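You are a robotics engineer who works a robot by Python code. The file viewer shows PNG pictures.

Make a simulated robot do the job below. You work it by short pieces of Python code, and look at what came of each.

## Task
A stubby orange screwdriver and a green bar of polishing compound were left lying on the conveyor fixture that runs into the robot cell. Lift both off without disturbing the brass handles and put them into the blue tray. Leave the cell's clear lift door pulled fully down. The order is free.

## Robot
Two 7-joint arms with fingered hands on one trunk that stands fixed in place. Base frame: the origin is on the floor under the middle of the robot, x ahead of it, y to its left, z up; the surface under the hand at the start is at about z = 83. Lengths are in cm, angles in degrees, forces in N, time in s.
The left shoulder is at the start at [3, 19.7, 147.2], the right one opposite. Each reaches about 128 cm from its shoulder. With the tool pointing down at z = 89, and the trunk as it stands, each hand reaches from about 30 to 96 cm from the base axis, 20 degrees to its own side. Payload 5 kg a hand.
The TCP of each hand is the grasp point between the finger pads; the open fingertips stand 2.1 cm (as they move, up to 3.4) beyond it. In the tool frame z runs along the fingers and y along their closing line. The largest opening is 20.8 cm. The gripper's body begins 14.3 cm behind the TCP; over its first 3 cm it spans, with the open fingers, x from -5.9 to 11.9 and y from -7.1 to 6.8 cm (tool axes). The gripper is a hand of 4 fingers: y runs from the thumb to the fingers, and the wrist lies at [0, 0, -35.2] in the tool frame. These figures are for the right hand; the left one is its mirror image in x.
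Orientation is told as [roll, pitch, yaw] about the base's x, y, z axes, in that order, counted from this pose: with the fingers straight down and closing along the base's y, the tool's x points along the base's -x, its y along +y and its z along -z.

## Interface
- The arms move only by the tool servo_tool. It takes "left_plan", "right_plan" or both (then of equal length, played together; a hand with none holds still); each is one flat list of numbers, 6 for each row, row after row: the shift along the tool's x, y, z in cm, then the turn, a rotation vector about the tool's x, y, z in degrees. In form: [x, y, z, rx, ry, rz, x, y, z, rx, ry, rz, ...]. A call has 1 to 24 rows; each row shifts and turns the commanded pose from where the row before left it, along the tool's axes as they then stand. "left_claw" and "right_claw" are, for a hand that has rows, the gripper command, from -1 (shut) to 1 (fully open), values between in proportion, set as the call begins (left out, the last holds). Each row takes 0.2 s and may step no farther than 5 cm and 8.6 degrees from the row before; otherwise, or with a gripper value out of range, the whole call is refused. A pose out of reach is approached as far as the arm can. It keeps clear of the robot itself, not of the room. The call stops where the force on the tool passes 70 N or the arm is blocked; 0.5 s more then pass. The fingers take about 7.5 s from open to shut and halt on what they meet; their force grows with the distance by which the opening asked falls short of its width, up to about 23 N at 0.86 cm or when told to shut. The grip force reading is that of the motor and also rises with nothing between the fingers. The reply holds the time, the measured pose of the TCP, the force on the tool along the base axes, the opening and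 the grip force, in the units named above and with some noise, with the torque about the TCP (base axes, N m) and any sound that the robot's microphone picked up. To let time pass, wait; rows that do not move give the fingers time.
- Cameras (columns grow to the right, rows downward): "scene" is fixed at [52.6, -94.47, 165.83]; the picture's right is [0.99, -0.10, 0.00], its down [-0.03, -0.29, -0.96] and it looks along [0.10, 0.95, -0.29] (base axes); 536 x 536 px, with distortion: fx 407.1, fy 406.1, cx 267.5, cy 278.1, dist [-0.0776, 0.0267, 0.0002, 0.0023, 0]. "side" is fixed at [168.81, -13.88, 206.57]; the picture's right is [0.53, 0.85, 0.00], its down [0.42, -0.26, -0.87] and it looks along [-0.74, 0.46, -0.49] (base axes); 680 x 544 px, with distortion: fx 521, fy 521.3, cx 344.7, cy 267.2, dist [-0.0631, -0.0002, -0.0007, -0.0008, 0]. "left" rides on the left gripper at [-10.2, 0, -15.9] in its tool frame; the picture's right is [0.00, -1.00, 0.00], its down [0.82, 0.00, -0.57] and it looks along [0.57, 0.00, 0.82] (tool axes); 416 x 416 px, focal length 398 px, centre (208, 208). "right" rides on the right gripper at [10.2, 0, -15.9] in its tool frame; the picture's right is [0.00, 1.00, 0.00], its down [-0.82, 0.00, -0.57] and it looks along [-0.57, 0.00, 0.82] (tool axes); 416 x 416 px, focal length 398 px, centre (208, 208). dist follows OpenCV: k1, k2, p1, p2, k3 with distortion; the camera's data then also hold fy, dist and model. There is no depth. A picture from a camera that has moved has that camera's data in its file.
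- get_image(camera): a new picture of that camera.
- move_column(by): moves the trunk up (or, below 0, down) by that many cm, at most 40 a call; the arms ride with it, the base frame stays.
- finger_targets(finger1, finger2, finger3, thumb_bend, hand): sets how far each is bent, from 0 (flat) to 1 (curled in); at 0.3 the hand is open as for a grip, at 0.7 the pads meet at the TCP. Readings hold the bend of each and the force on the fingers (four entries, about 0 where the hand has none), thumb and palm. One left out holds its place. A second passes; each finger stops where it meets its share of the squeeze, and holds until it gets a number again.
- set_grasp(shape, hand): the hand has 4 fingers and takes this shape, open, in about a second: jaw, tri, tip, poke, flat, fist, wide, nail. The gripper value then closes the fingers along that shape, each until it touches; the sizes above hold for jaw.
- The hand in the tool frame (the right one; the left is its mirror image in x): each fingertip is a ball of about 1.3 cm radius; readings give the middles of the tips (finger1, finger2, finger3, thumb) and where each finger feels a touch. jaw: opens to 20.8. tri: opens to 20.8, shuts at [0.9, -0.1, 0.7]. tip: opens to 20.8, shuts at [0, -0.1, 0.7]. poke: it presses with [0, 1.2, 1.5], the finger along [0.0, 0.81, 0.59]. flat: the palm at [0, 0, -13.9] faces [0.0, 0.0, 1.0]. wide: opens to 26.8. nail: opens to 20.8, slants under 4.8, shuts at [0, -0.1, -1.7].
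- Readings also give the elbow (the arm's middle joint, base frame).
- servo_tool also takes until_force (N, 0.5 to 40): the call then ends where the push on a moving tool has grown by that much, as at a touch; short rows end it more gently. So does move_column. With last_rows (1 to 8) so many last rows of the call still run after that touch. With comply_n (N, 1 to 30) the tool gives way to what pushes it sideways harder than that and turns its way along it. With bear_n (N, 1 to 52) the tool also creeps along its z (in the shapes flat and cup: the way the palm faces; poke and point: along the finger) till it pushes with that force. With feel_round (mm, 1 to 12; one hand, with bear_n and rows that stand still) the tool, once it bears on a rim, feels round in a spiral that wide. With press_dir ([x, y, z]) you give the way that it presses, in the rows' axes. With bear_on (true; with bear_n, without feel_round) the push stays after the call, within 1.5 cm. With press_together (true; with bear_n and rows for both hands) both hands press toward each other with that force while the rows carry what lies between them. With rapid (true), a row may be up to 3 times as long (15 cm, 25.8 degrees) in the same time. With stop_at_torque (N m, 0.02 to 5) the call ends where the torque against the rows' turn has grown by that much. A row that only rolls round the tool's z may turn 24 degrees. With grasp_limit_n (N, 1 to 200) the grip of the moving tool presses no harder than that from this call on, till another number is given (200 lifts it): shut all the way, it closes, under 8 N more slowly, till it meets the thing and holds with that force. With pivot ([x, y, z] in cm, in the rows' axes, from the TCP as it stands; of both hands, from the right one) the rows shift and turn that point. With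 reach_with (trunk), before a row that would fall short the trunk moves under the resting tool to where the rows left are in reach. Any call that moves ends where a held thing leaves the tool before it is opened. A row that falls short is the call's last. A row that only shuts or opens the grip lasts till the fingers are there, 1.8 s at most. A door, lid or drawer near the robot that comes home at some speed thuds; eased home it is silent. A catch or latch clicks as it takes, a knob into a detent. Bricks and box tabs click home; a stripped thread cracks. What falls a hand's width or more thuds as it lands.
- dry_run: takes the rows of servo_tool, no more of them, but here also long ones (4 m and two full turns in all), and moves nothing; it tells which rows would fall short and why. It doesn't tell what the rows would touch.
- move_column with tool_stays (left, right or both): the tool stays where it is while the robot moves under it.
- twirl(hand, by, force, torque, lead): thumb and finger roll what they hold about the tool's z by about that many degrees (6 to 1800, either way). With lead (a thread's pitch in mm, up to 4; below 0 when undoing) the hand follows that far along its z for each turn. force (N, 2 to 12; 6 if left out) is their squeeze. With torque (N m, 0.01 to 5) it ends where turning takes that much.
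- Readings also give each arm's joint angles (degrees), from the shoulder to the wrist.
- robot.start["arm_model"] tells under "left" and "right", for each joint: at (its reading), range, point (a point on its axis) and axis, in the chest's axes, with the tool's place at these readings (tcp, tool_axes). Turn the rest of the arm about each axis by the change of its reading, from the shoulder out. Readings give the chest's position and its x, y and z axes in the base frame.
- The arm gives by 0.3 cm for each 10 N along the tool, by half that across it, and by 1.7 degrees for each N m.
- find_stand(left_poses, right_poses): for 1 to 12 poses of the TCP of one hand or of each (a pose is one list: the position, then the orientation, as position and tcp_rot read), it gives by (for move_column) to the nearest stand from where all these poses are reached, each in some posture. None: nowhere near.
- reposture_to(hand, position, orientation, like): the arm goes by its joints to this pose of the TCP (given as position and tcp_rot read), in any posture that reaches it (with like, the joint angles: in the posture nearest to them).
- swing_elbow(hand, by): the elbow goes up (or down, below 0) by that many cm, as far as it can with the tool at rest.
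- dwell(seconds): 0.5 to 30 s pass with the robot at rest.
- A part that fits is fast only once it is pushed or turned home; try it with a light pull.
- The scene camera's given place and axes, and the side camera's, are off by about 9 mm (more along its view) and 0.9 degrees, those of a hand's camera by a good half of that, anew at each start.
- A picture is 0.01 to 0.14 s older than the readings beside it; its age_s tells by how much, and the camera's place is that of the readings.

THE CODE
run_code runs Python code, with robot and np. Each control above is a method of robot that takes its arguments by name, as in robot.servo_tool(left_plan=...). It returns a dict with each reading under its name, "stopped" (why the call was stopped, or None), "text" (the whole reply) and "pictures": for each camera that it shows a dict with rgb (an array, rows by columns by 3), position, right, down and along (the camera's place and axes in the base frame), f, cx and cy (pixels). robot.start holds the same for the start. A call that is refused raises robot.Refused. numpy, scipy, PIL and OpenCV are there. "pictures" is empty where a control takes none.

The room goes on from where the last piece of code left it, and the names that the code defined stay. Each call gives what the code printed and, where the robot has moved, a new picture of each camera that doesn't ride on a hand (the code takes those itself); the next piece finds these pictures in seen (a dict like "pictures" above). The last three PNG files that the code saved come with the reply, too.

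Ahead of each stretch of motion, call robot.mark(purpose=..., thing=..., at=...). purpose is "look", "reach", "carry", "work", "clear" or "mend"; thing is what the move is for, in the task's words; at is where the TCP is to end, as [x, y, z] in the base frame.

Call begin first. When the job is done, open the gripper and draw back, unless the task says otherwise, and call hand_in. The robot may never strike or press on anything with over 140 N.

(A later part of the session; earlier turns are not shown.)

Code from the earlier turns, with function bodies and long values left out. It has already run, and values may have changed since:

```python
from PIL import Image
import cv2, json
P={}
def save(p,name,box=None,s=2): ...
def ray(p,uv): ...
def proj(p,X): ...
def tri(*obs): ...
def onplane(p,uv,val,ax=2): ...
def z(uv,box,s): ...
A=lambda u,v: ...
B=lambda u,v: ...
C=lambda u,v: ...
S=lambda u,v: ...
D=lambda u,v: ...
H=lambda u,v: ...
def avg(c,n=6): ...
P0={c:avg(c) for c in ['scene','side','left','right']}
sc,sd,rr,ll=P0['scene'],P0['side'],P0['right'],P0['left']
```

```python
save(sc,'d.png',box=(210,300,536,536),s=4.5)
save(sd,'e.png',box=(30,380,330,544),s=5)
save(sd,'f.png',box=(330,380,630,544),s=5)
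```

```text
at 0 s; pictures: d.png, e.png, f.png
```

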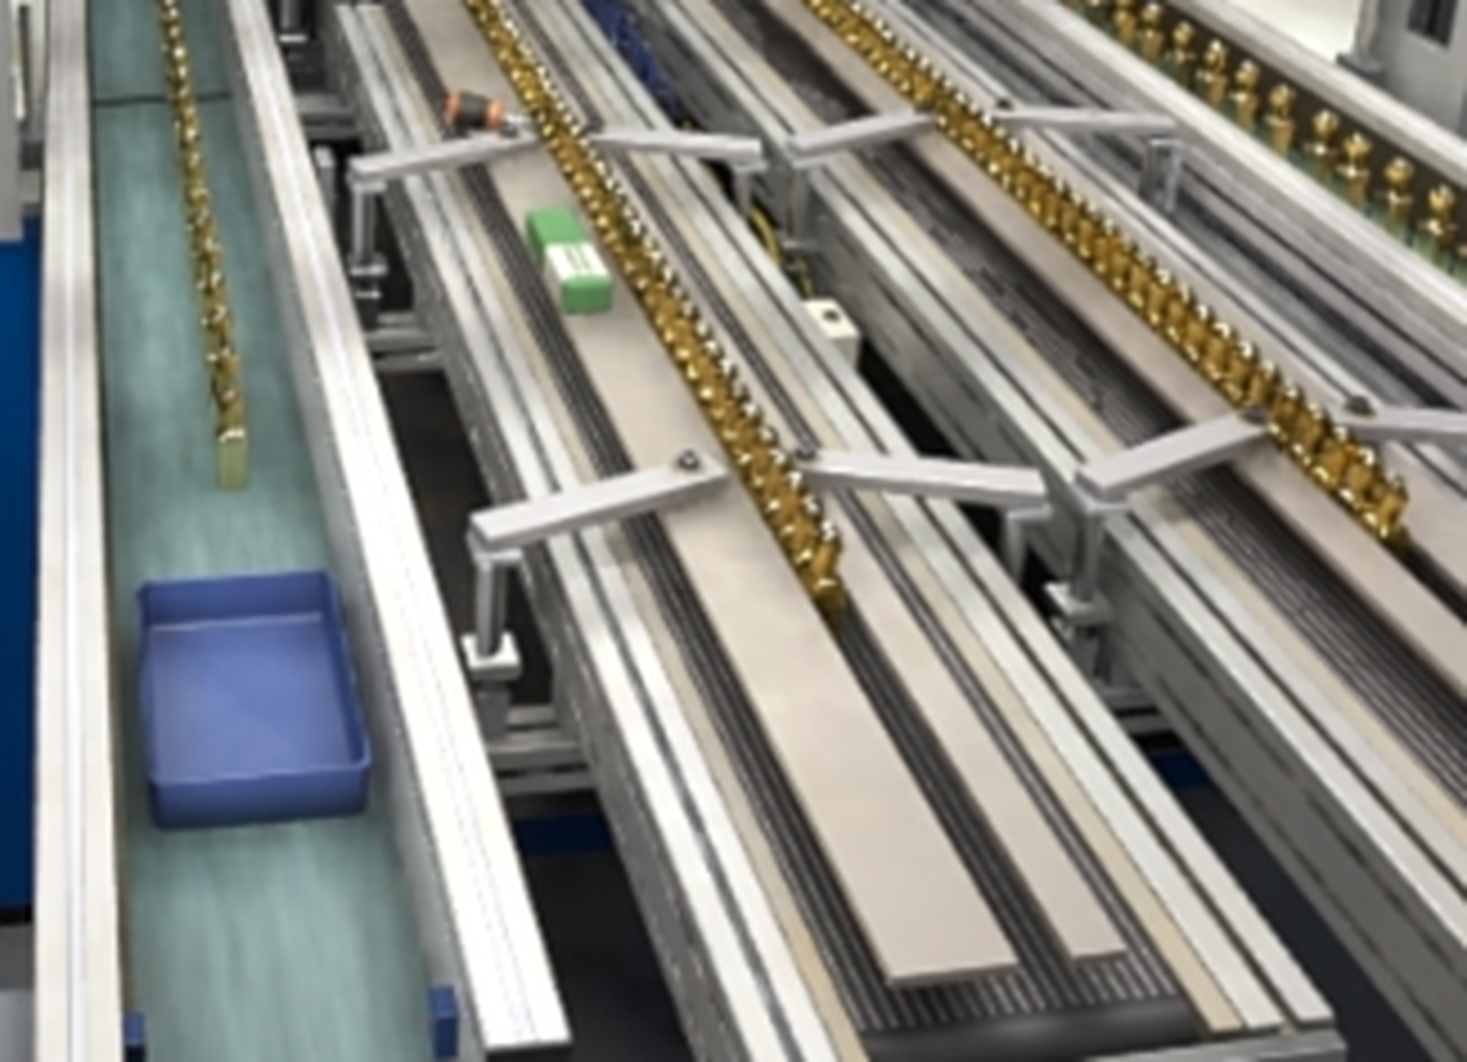

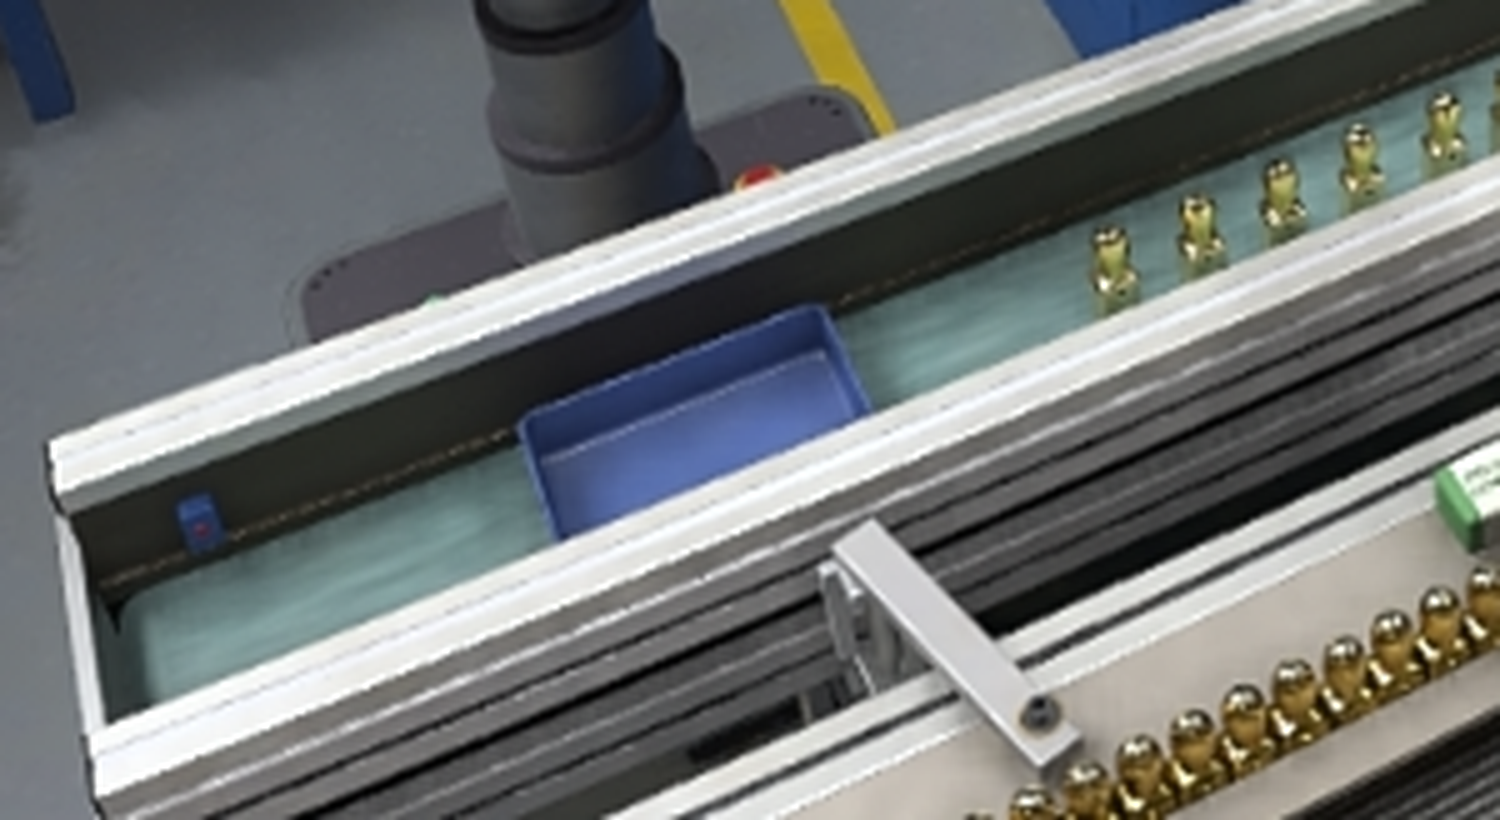

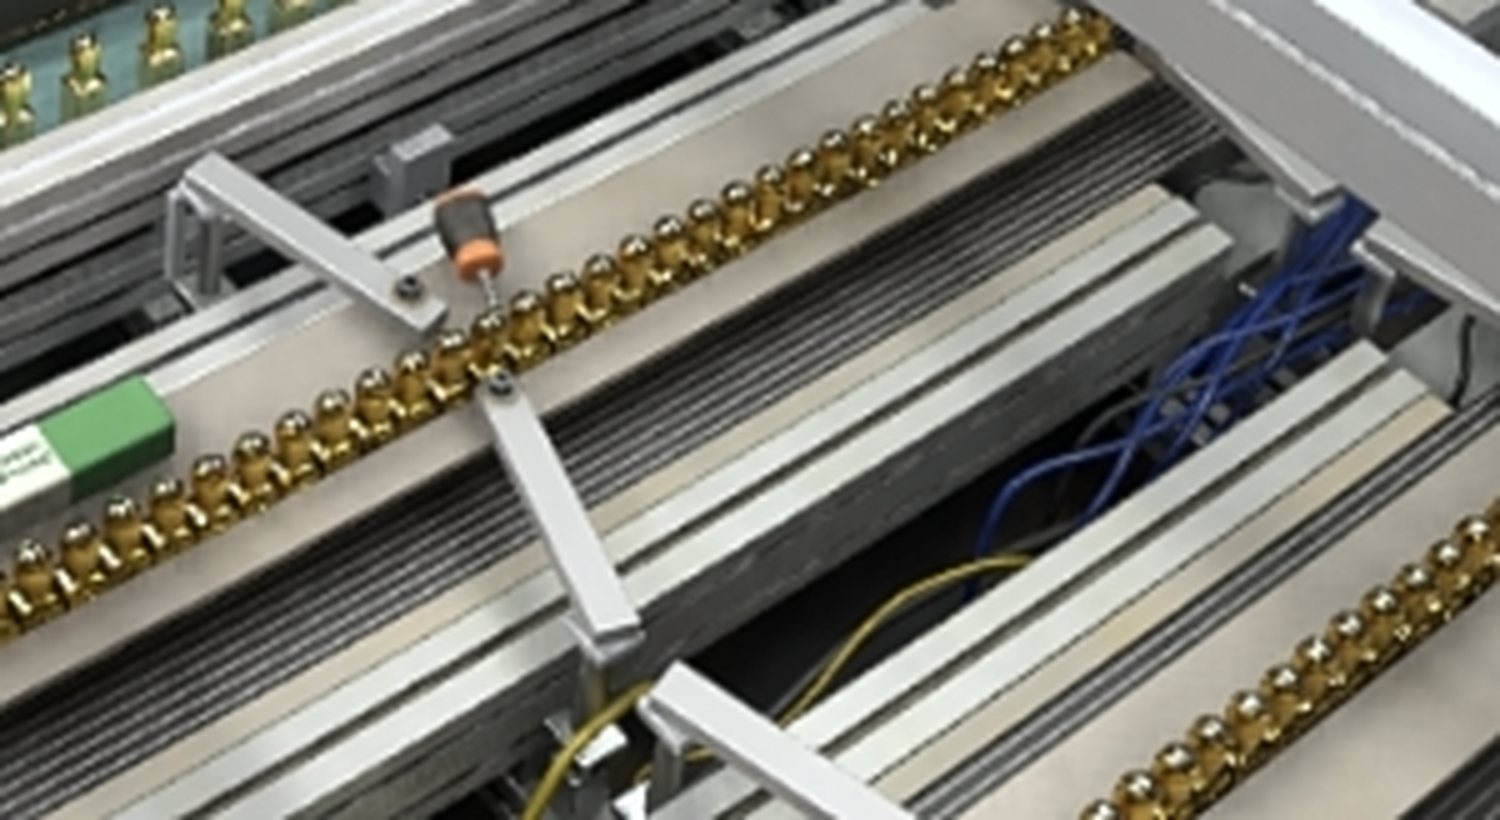

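```python
from scipy.spatial.transform import Rotation as Rot
from scipy.optimize import least_squares
R0=np.diag([-1.,1,-1])
def Rof(rpy): return Rot.from_euler('xyz',rpy,degrees=True).as_matrix()@R0
def rpyof(R): return Rot.from_matrix(R@R0.T).as_euler('xyz',degrees=True)
st=robot.start
def tp(r,h,v): return np.array(r[h+'_position'])+Rof(r[h+'_tcp_rot'])@np.array(v,float)
for c in P0: P0[c]['cam']=c
def V(p,box,s): return lambda u,v:(p,z((u,v),box,s))
A=V(sc,(270,290),9);B=V(sd,(300,390),7);C=V(sd,(300,150),3.5);S=V(sc,(0,0),2.2);D=V(sd,(0,0),2);H=lambda u,v:(rr,z((u-832,v),(0,0),2));L=V(ll,(0,0),2)
a=V(sc,(100,0),5);b=V(sd,(80,20),5);c_=V(rr,(100,0),4.5);d=V(sc,(210,300),4.5);e=V(sd,(30,380),5);f=V(sd,(330,380),5)
a2=V(sc,(180,180),6);c2=V(sd,(300,190),6)
known=[(tp(st,'right',[3.7,11.65,.85]),a(799,925),1),(tp(st,'right',[0,11.65,.85]),a(867,924),1),(tp(st,'right',[0,-11.9,.65]),a(930,965),1.2),
(tp(st,'left',[0,11.65,.85]),a(265,929),1),(tp(st,'left',[-3.7,11.65,.85]),a(322,928),1),(tp(st,'left',[0,-11.9,.65]),a(198,966),1.2),
(tp(st,'right',[-3.7,11.65,.85]),b(738,1100),1.2),(tp(st,'right',[0,-11.9,.65]),b(157,1192),1.2),(tp(st,'left',[-3.7,11.65,.85]),b(993,788),1.2),
]
rings=[(tp(st,'right',[0,0,-35.2]),np.array([.53,-.848,0]),a(958,112)),(tp(st,'right',[0,0,-35.2]),np.array([.53,-.848,0]),b(223,265)),
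(tp(st,'left',[0,0,-35.2]),np.array([.134,-.991,0]),a(186,305)),(tp(st,'left',[0,0,-35.2]),np.array([.134,-.991,0]),b(663,163))]
feats={'bolt1':[d(688,459),e(1040,709),c_(453,608)],
'bolt1b':[d(804,449),c_(453,754)],
'br1a':[d(472,517),e(873,518),c_(377,277)],
'br1b':[d(487,536),e(832,546),c_(327,290)],
'bolt2':[A(480,348),B(783,330)],
'br2':[A(163,412),B(507,145)],
'br2b':[d(757,141),f(638,622),c_(1329,983)],
'br3':[d(789,141),f(678,659)],
'box':[d(832,316),c_(1035,912)],
'bolt3':[d(1253,411),H(1234,544)],'bolt3b':[d(1358,404),H(1234,583)],
'lab1':[A(550,579),B(259,524),c_(1060,570)],'lab2':[A(642,573),B(306,592),c_(1050,642)],
'tray1':[d(140,586),e(822,304)],'tray2':[d(150,779),e(520,416)],'tray3':[d(329,572),c_(450,36)],'tray4':[d(367,765),c_(48,32)],
'pin':[a2(212,727),c2(319,778)],
'sens':[d(133,1015),e(197,500)],
'plate':[a2(503,525),C(875,657)],
}
del feats['plate']
feats['estop']=[e(759,180),L(520,230)]
def corr(p,x):
    q=dict(p);M=np.array([p['right'],p['down'],p['along']]).T
    q['position']=np.array(p['position'])+M@x[:3]
    M2=M@Rot.from_rotvec(np.radians(x[3:6])).as_matrix()
    q['right'],q['down'],q['along']=M2.T
    return q
cams=['scene','side','right','left']
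# lines with a known direction
lines=[((0,1,0),c_(0,661),c_(1400,664)),((0,1,0),d(888,975),d(408,0)),((0,1,0),e(50,440),C(785,486)),((0,1,0),c_(0,190),c_(1400,196)),
((1,0,0),a2(240,190),V(sc,(416,150),5)(550,286)),((1,0,0),C(228,248),C(1330,893))]
def BA(verbose=True):
    names=list(feats);X0=np.array([tri(*feats[n])[0] for n in names])
    def res(x):
        cx={c:x[6*i:6*i+6] for i,c in enumerate(cams)};w=x[24];yaw=x[25];X=x[26:].reshape(-1,3);r=[]
        for c in cams:
            k=1 if c in('scene','side') else .55
            r+=list(cx[c]/(k*np.array([.5,.5,.8,.55,.55,.55])))
        for Xk,(p,uv),s in known: r+=list((proj(corr(p,cx[p['cam']]),Xk)[0]-uv)/s)
        for Xk,ax,(p,uv) in rings: r+=list((proj(corr(p,cx[p['cam']]),Xk+ax*w)[0]-uv)/.9)
        for n,Xk in zip(names,X):
            for p,uv in feats[n]: r+=list((proj(corr(p,cx[p['cam']]),Xk)[0]-uv)/.6)
        for dr,(p,u1),(_,u2) in lines:
            q=corr(p,cx[p['cam']]);n=np.cross(ray(q,u1)[1],ray(q,u2)[1]);n/=np.linalg.norm(n)
            r.append(np.degrees(n@Rot.from_euler('z',yaw,degrees=True).apply(dr))/.12)
        r.append(yaw/2)
        return np.array(r)
    s=least_squares(res,np.r_[np.zeros(24),5,0,X0.ravel()],loss='soft_l1',x_scale=1,diff_step=None)
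    global CX,FX
    CX={c:s.x[6*i:6*i+6] for i,c in enumerate(cams)};FX=dict(zip(names,s.x[26:].reshape(-1,3)))
    if verbose:
        print({c:v.round(2) for c,v in CX.items()},s.x[24:26],s.cost);print(s.fun.round(1))
        for n in names: print(n,FX[n].round(2))
BA()
cc=lambda p:corr(p,CX[p['cam']])
def T(*obs): return tri(*[(cc(p),uv) for p,uv in obs])
def OP(o,val,ax=2): return onplane(cc(o[0]),o[1],val,ax)
print('bar top -x+y',T(A(515,512),B(408,455)))
print('bar top +x+y',T(A(603,505),B(455,515),c_(1187,640)))
print('bar top -x-y',T(A(582,655),B(118,597),c_(932,570)))
print('bar top +x-y',T(A(683,648),B(165,665),c_(925,640)))
print('bar bot +x-y',T(A(683,708),B(168,705)))
print('sd butt',T(A(355,305),B(850,210)))
print('sd front',T(A(462,322),B(885,305)))
print('door left top',T(a2(175,198),c2(315,180)))
print('door left bot',T(a2(178,300),c2(308,295)))
print('door left mid',T(a2(176,240),c2(310,228)))
```

```text
{'scene': array([-0.48, -0.1 ,  0.09, -0.63,  0.05,  0.32]), 'side': array([-0.08,  0.11, -0.52,  0.5 ,  0.06, -0.68]), 'right': array([ 0.22, -0.07, -0.9 ,  0.02,  0.54, -0.04]), 'left': array([ 0.09,  0.05, -0.  , -0.18,  0.56,  0.09])} [ 4.06000225 -0.19892184] 26.59451168111105
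[-1.  -0.2  0.1 -1.1  0.1  0.6 -0.2  0.2 -0.7  0.9  0.1 -1.2  0.8 -0.2
 -2.   0.1  1.8 -0.1  0.3  0.2 -0.  -0.6  1.9  0.3 -0.1  0.  -0.2  0.
 -0.3 -0.2  0.5  0.8  0.2  0.8 -0.  -0.  -0.2  0.1  0.4 -0.5  0.   0.5
 -0.2 -0.5  0.2 -0.5 -0.3 -0.3 -0.2  0.5  0.   0.  -0.3  0.1  0.3  0.
 -0.1  0.1 -0.   0.1 -0.3 -0.4 -0.3  0.5  0.2  0.   0.1  0.3  0.3 -0.4
 -0.2  0.  -0.  -0.  -0.   0.   0.1  0.1  0.  -0.1  1.1 -0.1  0.  -0.2
  0.  -0.4 -0.7 -0.8 -0.1  0.5 -0.1  0.  -0.   0.1 -0.1  0.1 -0.   0.1
 -0.5  0.4 -0.   0.6  1.2  0.5 -0.5 -0.2  0.5 -0.   0.5  0.3  0.6 -0.7
 -0.5 -0.2 -0.4 -0.6 -0.1  0.8 -0.3 -0.3 -0.1  0.4  0.  -0.   0.  -0.
  0.3 -0.1  0.  -0.2  0.1  0.2  0.  -0.2  0.   0.   0.  -0.1  0.4  0.1
  0.3  0.1  0.  -0.3 -1.1  0.1  0.2 14.4 -0.1]
bolt1 [90.37  5.43 93.97]
bolt1b [98.3   5.33 94.13]
br1a [75.1   2.22 93.15]
br1b [ 7.565e+01 -3.000e-02  9.319e+01]
bolt2 [90.52 57.6  94.08]
br2 [75.25 54.49 93.1 ]
br2b [113.5   54.43  93.05]
br3 [116.22  54.62  93.  ]
box [116.16  41.18  82.02]
bolt3 [130.69   5.12  94.37]
bolt3b [138.62   5.05  94.18]
lab1 [88.17 34.26 94.55]
lab2 [91.84 34.3  94.63]
tray1 [53.86  5.47 87.07]
tray2 [ 53.74 -12.06  87.47]
tray3 [66.44  5.42 87.08]
tray4 [ 66.25 -12.11  87.25]
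pin [ 46.14  65.7  105.19]
sens [ 52.2  -28.81  88.89]
estop [-18.39  14.56  30.46]
bar top -x+y (array([88.14, 41.09, 94.21]), [0.01, 0.01])
bar top +x+y (array([91.8 , 40.95, 94.49]), [0.13, 0.09, 0.11])
bar top -x-y (array([88.06, 28.26, 94.41]), [0.41, 0.25, 0.2])
bar top +x-y (array([91.8 , 28.27, 94.51]), [0.16, 0.18, 0.04])
bar bot +x-y (array([91.84, 28.28, 91.99]), [0.01, 0.01])
sd butt (array([86.1 , 64.67, 93.3 ]), [0.04, 0.04])
sd front (array([90.9 , 62.71, 93.05]), [0.02, 0.02])
door left top (array([ 45.38,  65.13, 142.1 ]), [0.13, 0.13])
door left bot (array([ 45.26,  64.92, 135.48]), [0.06, 0.06])
door left mid (array([ 45.33,  64.92, 139.4 ]), [0.11, 0.11])
at 0 s; pictures: none, as the robot has not moved
```

```python
del feats['estop']; lines.pop(); BA()
def save2(p,name,box,s,lo=None,hi=None):
    im=Image.fromarray(p['rgb']).crop(box); im=im.resize((int(im.width*s),int(im.height*s)),Image.BICUBIC)
    x=np.asarray(im).astype(float); lo=np.percentile(x,1) if lo is None else lo; hi=np.percentile(x,99) if hi is None else hi
    Image.fromarray(np.clip((x-lo)/(hi-lo)*255,0,255).astype(np.uint8)).save(name)
save2(sd,'a.png',(340,200,410,270),15,60,230)
save2(sd,'b.png',(560,330,680,470),8,110,255)
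save2(sc,'c.png',(190,0,536,260),4,0,200)
```

```text
{'scene': array([-0.62,  0.02,  0.  , -0.59,  0.13,  0.32]), 'side': array([ 0.1 , -0.13, -0.39,  0.38, -0.07, -0.63]), 'right': array([ 0.17, -0.06, -0.93,  0.01,  0.44,  0.04]), 'left': array([ 0., -0., -0.,  0.,  0.,  0.])} [ 4.03151229 -0.32765843] 10.709536182406758
[-1.2  0.   0.  -1.1  0.2  0.6  0.2 -0.3 -0.5  0.7 -0.1 -1.1  0.6 -0.2
 -2.1  0.   1.4  0.1  0.  -0.  -0.   0.   0.   0.  -0.2 -0.  -0.2 -0.
 -0.3 -0.4  0.4  0.8  0.1  0.8 -0.  -0.1 -0.   0.1  0.6 -0.3  0.4  0.2
 -0.2 -0.3 -0.1 -0.3 -0.2 -0.3 -0.   0.1 -0.  -0.1 -0.4  0.1  0.4  0.
 -0.1  0.1 -0.   0.1 -0.3 -0.4 -0.2  0.5  0.1  0.   0.1  0.3  0.4 -0.4
 -0.3  0.1 -0.  -0.  -0.   0.   0.1  0.2  0.  -0.2  1.  -0.2 -0.1 -0.
  0.2 -0.4 -0.8 -1.  -0.1  0.6 -0.1  0.  -0.   0.1 -0.1  0.1 -0.   0.1
 -0.4  0.4 -0.   0.6  1.1  0.5 -0.4 -0.2  0.5 -0.1  0.5  0.2  0.6 -0.7
 -0.5 -0.2 -0.4 -0.5 -0.1  0.6 -0.2 -0.2 -0.1  0.3 -0.   0.  -0.   0.
  0.2 -0.   0.  -0.2  0.2  0.3  0.  -0.3  0.2  0.2  0.1 -0.3  0.2 -0.
 -0.7  0.2  0.5 -0.2]
bolt1 [90.35  5.27 94.02]
bolt1b [98.28  5.13 94.18]
br1a [75.09  2.07 93.19]
br1b [75.63 -0.18 93.23]
bolt2 [90.55 57.31 94.2 ]
br2 [75.31 54.19 93.21]
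br2b [113.5   54.15  93.2 ]
br3 [116.22  54.37  93.14]
box [116.17  40.9   82.14]
bolt3 [130.63   4.86  94.46]
bolt3b [138.55   4.77  94.28]
lab1 [88.2  34.05 94.65]
lab2 [91.86 34.1  94.72]
tray1 [53.89  5.25 87.16]
tray2 [ 53.74 -12.26  87.56]
tray3 [66.44  5.29 87.11]
tray4 [ 66.22 -12.24  87.28]
pin [ 46.26  65.35 105.28]
sens [ 52.18 -29.01  88.99]
at 0 s; pictures: a.png, b.png, c.png
```

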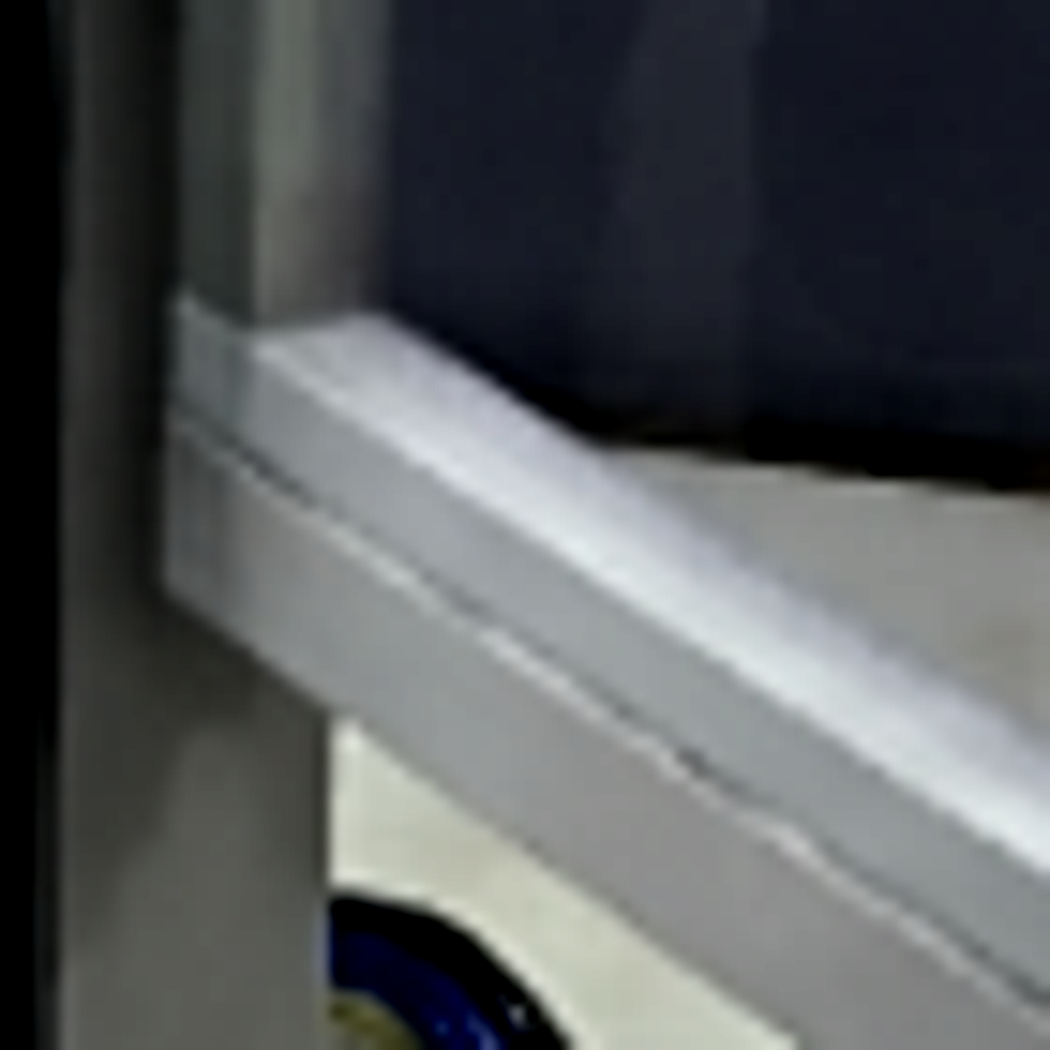

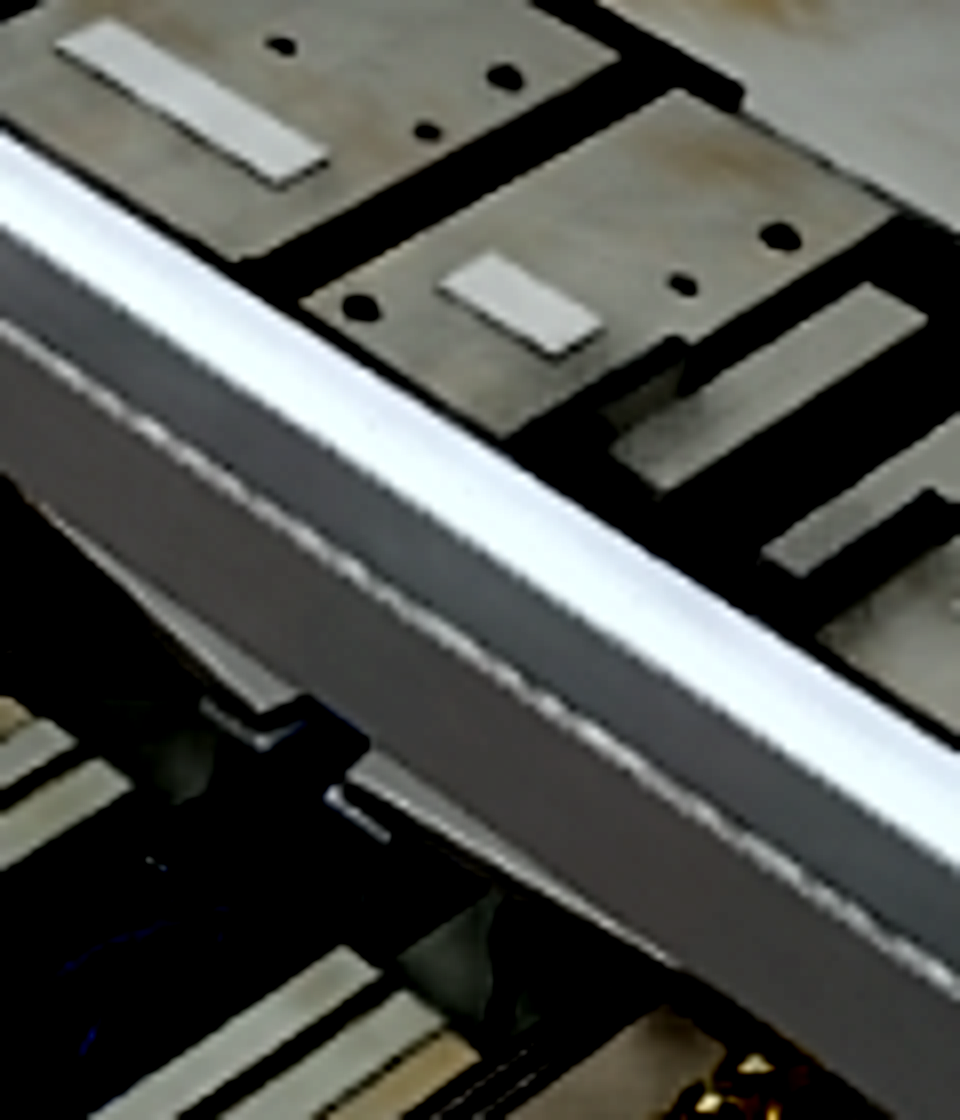

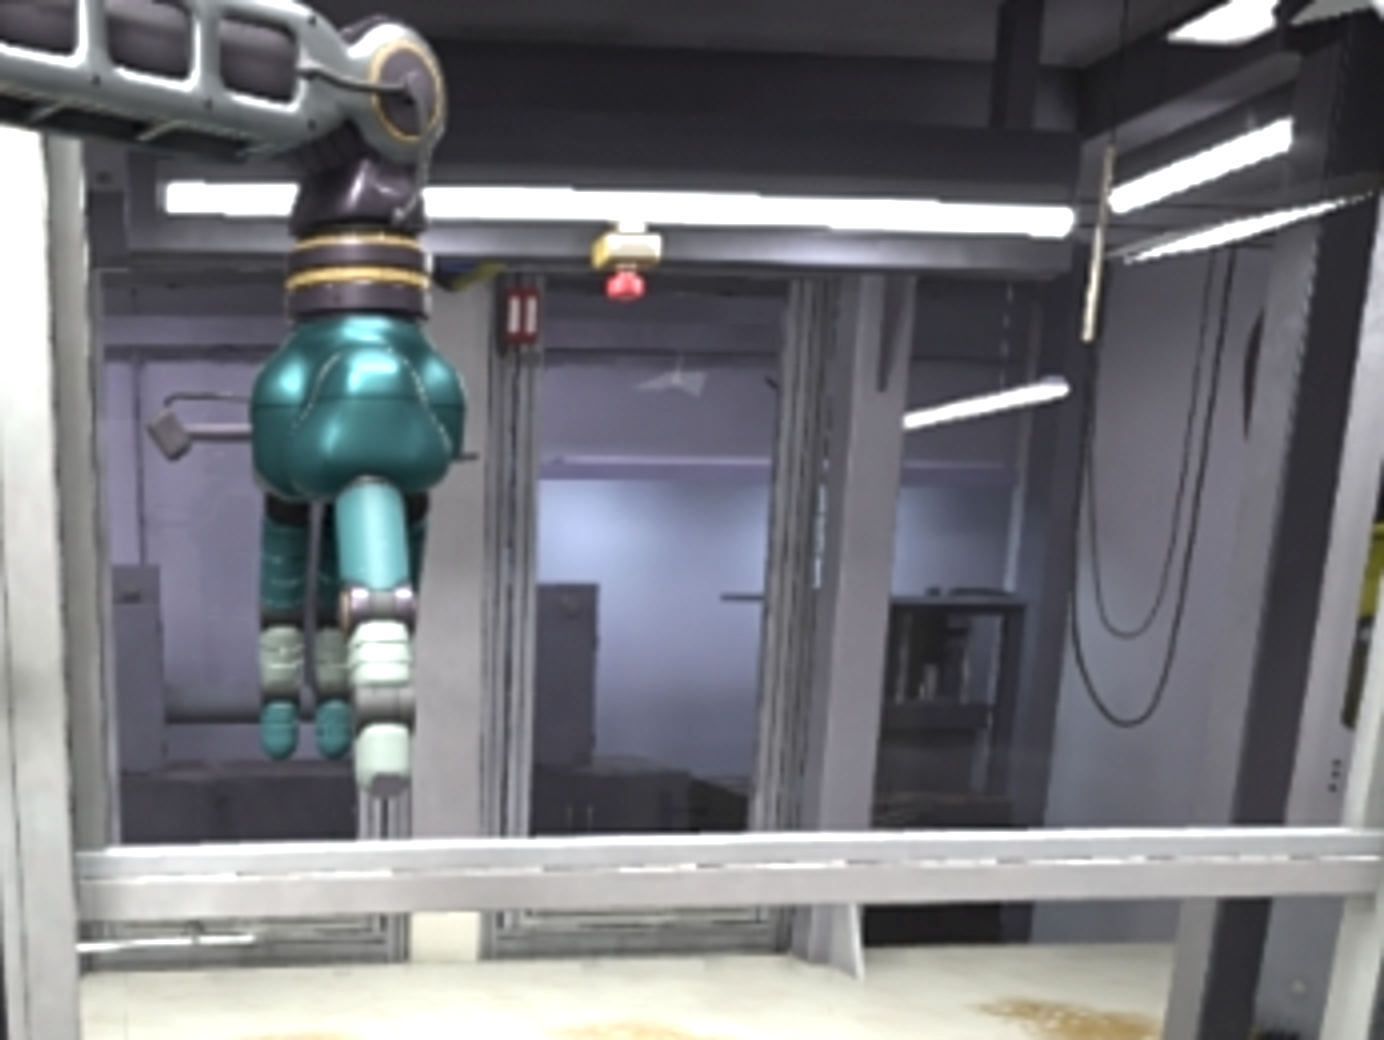

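```python
g=V(sd,(340,200),15); g2=V(sd,(560,330),8)
print('door TL',T(a2(175,198),g(180,295)),'BL',T(a2(178,300),g(165,590)))
for n,o in [('top front',g(1050,868)),('top back',g(1050,745)),('top back0',g(380,312)),('top front0',g(255,345)),('tf2',g2(960,868)),('tb2',g2(960,750)),('tf1',g2(0,222)),('tb1',g2(0,128))]: print(n,OP(o,142.1))
for n,o in [('tf',g2(960,868)),('mid',g2(960,988)),('bot',g2(880,1120)),('tf',g2(0,222)),('mid',g2(0,328)),('bot',g2(0,470))]: print(n,OP(o,64.7,1))
h=V(sc,(190,0),4)
for u,v in [(700,837),(700,843),(700,868),(700,906),(1300,828),(1300,860),(1300,897)]: print((u,v),OP(h(u,v),64.7,1))
# post
print('post front corner',[OP(c2(*uv),45.2,0) for uv in [(112,1040),(105,0),(362,900),(372,360)]])
print('post scene',[OP(a2(*uv),52,1) for uv in [(207,1035),(168,0),(140,1040)]])
print('bar',T(A(515,512),B(408,455)),T(A(603,505),B(455,515),c_(1187,640)),T(A(582,655),B(118,597),c_(932,570)),T(A(683,648),B(165,665),c_(925,640)),T(A(683,708),B(168,705)))
print('strip end',T(d(888,975),H(880,240)),T(d(1017,962),H(896,294)))
print('strip edges',OP(c_(1050,541),91.8),OP(c_(1050,663),91.8),OP(c_(100,710),91.8))
print('first handle top',T(d(828,527),c_(243,718)))
print('handle tops',[OP(B(*uv),94.4,0) for uv in [(378,622),(440,597),(563,533),(896,367),(947,338)]])
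print('sd',T(A(355,305),B(850,210)),T(A(462,322),B(885,305)),T(A(520,335),B(903,362)))
print('chan',T(d(487,1045),e(88,735)),T(d(567,1040),e(97,795)), OP(e(50,440),93),OP(e(57,492),93))
print('tray floor',T(d(155,629),e(822,352)))
print(robot.dry_run(left_plan=[-40,-10,40,0,0,0]))
```

```text
door TL (array([ 45.46,  64.71, 142.19]), [0.11, 0.11]) BL (array([ 45.37,  64.51, 135.51]), [0.12, 0.12])
top front [ 74.39  64.75 142.1 ]
top back [ 70.59  67.68 142.1 ]
top back0 [ 48.3   67.74 142.1 ]
top front0 [ 48.39  64.66 142.1 ]
tf2 [148.12  64.68 142.1 ]
tb2 [146.28  67.96 142.1 ]
tf1 [123.13  64.73 142.1 ]
tb1 [120.61  67.86 142.1 ]
tf [148.12  64.7  142.08]
mid [149.09  64.7  139.39]
bot [148.83  64.7  135.04]
tf [123.15  64.7  142.12]
mid [123.91  64.7  139.28]
bot [124.96  64.7  135.39]
(700, 837) [107.67  64.7  142.58]
(700, 843) [107.71  64.7  141.98]
(700, 868) [107.88  64.7  139.43]
(700, 906) [108.13  64.7  135.52]
(1300, 828) [174.33  64.7  142.86]
(1300, 860) [174.97  64.7  139.41]
(1300, 897) [175.72  64.7  135.38]
post front corner [array([45.2 , 52.28, 90.95]), array([ 45.2 ,  53.04, 153.8 ]), array([45.2 , 69.25, 94.39]), array([ 45.2 ,  68.88, 130.43])]
post scene [array([45.35, 52.  , 88.52]), array([ 46.04,  52.  , 155.76]), array([40.91, 52.  , 88.39])]
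bar (array([88.17, 40.86, 94.3 ]), [0.02, 0.02]) (array([91.83, 40.73, 94.59]), [0.14, 0.1, 0.12]) (array([88.08, 28.07, 94.48]), [0.4, 0.24, 0.2]) (array([91.82, 28.08, 94.59]), [0.15, 0.17, 0.04]) (array([91.85, 28.08, 92.06]), [0.02, 0.02])
strip end (array([ 87.7 , -33.21,  91.74]), [0.02, 0.02]) (array([ 94.22, -33.18,  91.58]), [0.04, 0.04])
strip edges [87.92 34.22 91.8 ] [94.44 35.39 91.8 ] [ 96.95 -13.    91.8 ]
first handle top (array([95.51, -5.13, 95.74]), [0.13, 0.13])
handle tops [array([94.4 , 35.56, 94.65]), array([94.4 , 38.3 , 94.29]), array([94.4 , 43.85, 94.38]), array([94.4 , 60.05, 94.1 ]), array([94.4 , 62.67, 94.26])]
sd (array([86.15, 64.35, 93.43]), [0.05, 0.05]) (array([90.94, 62.4 , 93.18]), [0.02, 0.02]) (array([93.5 , 61.29, 92.86]), [0.02, 0.02])
chan (array([ 67.91, -35.21,  92.46]), [0.02, 0.02]) (array([ 71.54, -35.24,  92.36]), [0.04, 0.04]) [ 48.15 -35.04  93.  ] [ 52.06 -35.03  93.  ]
tray floor (array([54.74,  4.54, 84.23]), [0.13, 0.13])
{'stopped': None, 'text': 'every row is in reach\nleft fingertips at the last pose, as now bent (base frame): [[71.3, 37.3, 114.5], [67.6, 37.3, 114.5], [63.9, 37.3, 114.5], [67.6, 13.6, 114.7]]', 'every row is in reach': '', 'left fingertips at the last pose, as now bent (base frame)': [[71.3, 37.3, 114.5], [67.6, 37.3, 114.5], [63.9, 37.3, 114.5], [67.6, 13.6, 114.7]], 'pictures': {}}
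at 0 s; pictures: scene, side
```

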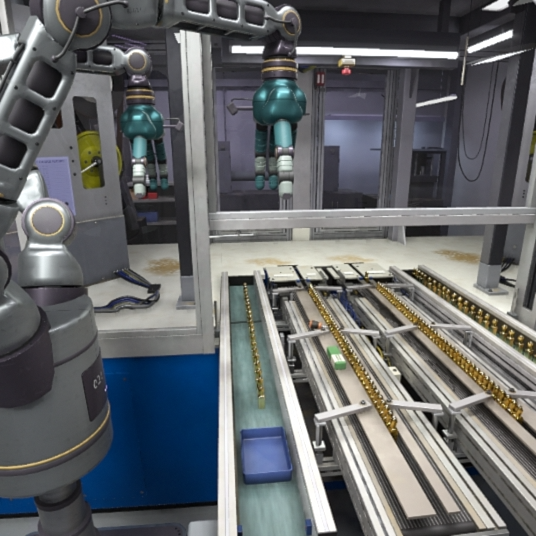

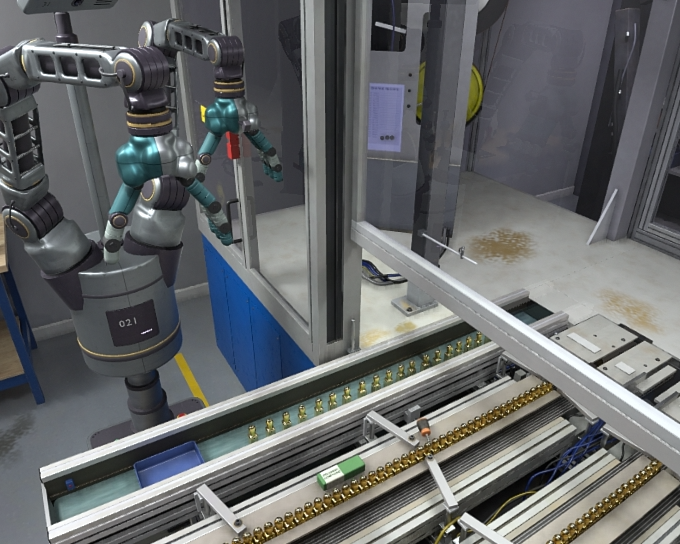

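```python
robot.mark(purpose='reach',thing='stubby orange screwdriver',at=[88.5,63.4,94])
r=robot.finger_targets(finger1=1,finger2=0.6,finger3=1,thumb_bend=0.6,hand='left')
print(r['text'])
q=avg('side',3);save(q,'a.png',box=(170,60,310,200),s=7)
q=avg('scene',3);save(q,'b.png',box=(90,70,220,210),s=7)
q=avg('left',3);save(q,'c.png',s=2)
```

```text
clock: 2.1
left_position: [27.57, 35.65, 155.24]
left_tcp_rot: [0.0, 0.2, 0.0]
left_wrist_force: [0.0, -1.4, 0.1]
left_mean force: [0.07, -0.08, -0.2]
left_torque: [0.0, -0.01, 0.04]
left_grip_width: 9.99
left_gripper_force: 0.0
left_shape: fingers
left_bend: [0.57, 0.53, 0.57, 0.6]
left_finger forces: [0.1, 0.0, 0.1, 0.1, 0.1, 0.0]
left_fingertips: [[-3.81, 4.28, 1.57], [0.05, 5.43, 1.57], [3.65, 4.28, 1.6], [-0.04, -6.45, 1.46]]
left_joint angles: [16.4, -30.4, 9.1, 121.8, -15.2, 85.5, 82.3]
left_elbow: [-16.2, 28.64, 190.13]
right_position: [64.99, 6.08, 157.48]
right_tcp_rot: [-0.1, 0.1, 0.0]
right_wrist_force: [-0.1, 0.3, 0.1]
right_mean force: [-0.02, -0.03, 0.07]
right_torque: [0.03, 0.01, 0.02]
right_grip_width: 20.79
right_gripper_force: 0.1
right_shape: jaw
right_bend: [0.3, 0.3, 0.3, 0.3]
right_finger forces: [0.0, 0.1, 0.1, 0.0, 0.0, 0.1]
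right_fingertips: [[3.77, 11.6, 0.9], [0.02, 11.59, 0.9], [-3.65, 11.64, 0.92], [0.0, -11.92, 0.65]]
right_joint angles: [-37.1, 32.5, -7.1, 68.3, -13.3, 89.9, -58.0]
right_elbow: [26.68, -16.4, 188.87]
trunk travel left (down, up): [-32.4, 16.6]
chest position: [0.23, 0.12, 146.89]
chest axes: [[1.0, 0.0, -0.0021], [0.0, 1.0, -0.0012], [0.0021, 0.0012, 1.0]]
at 2 s; pictures: scene, side, a.png, b.png, c.png
```

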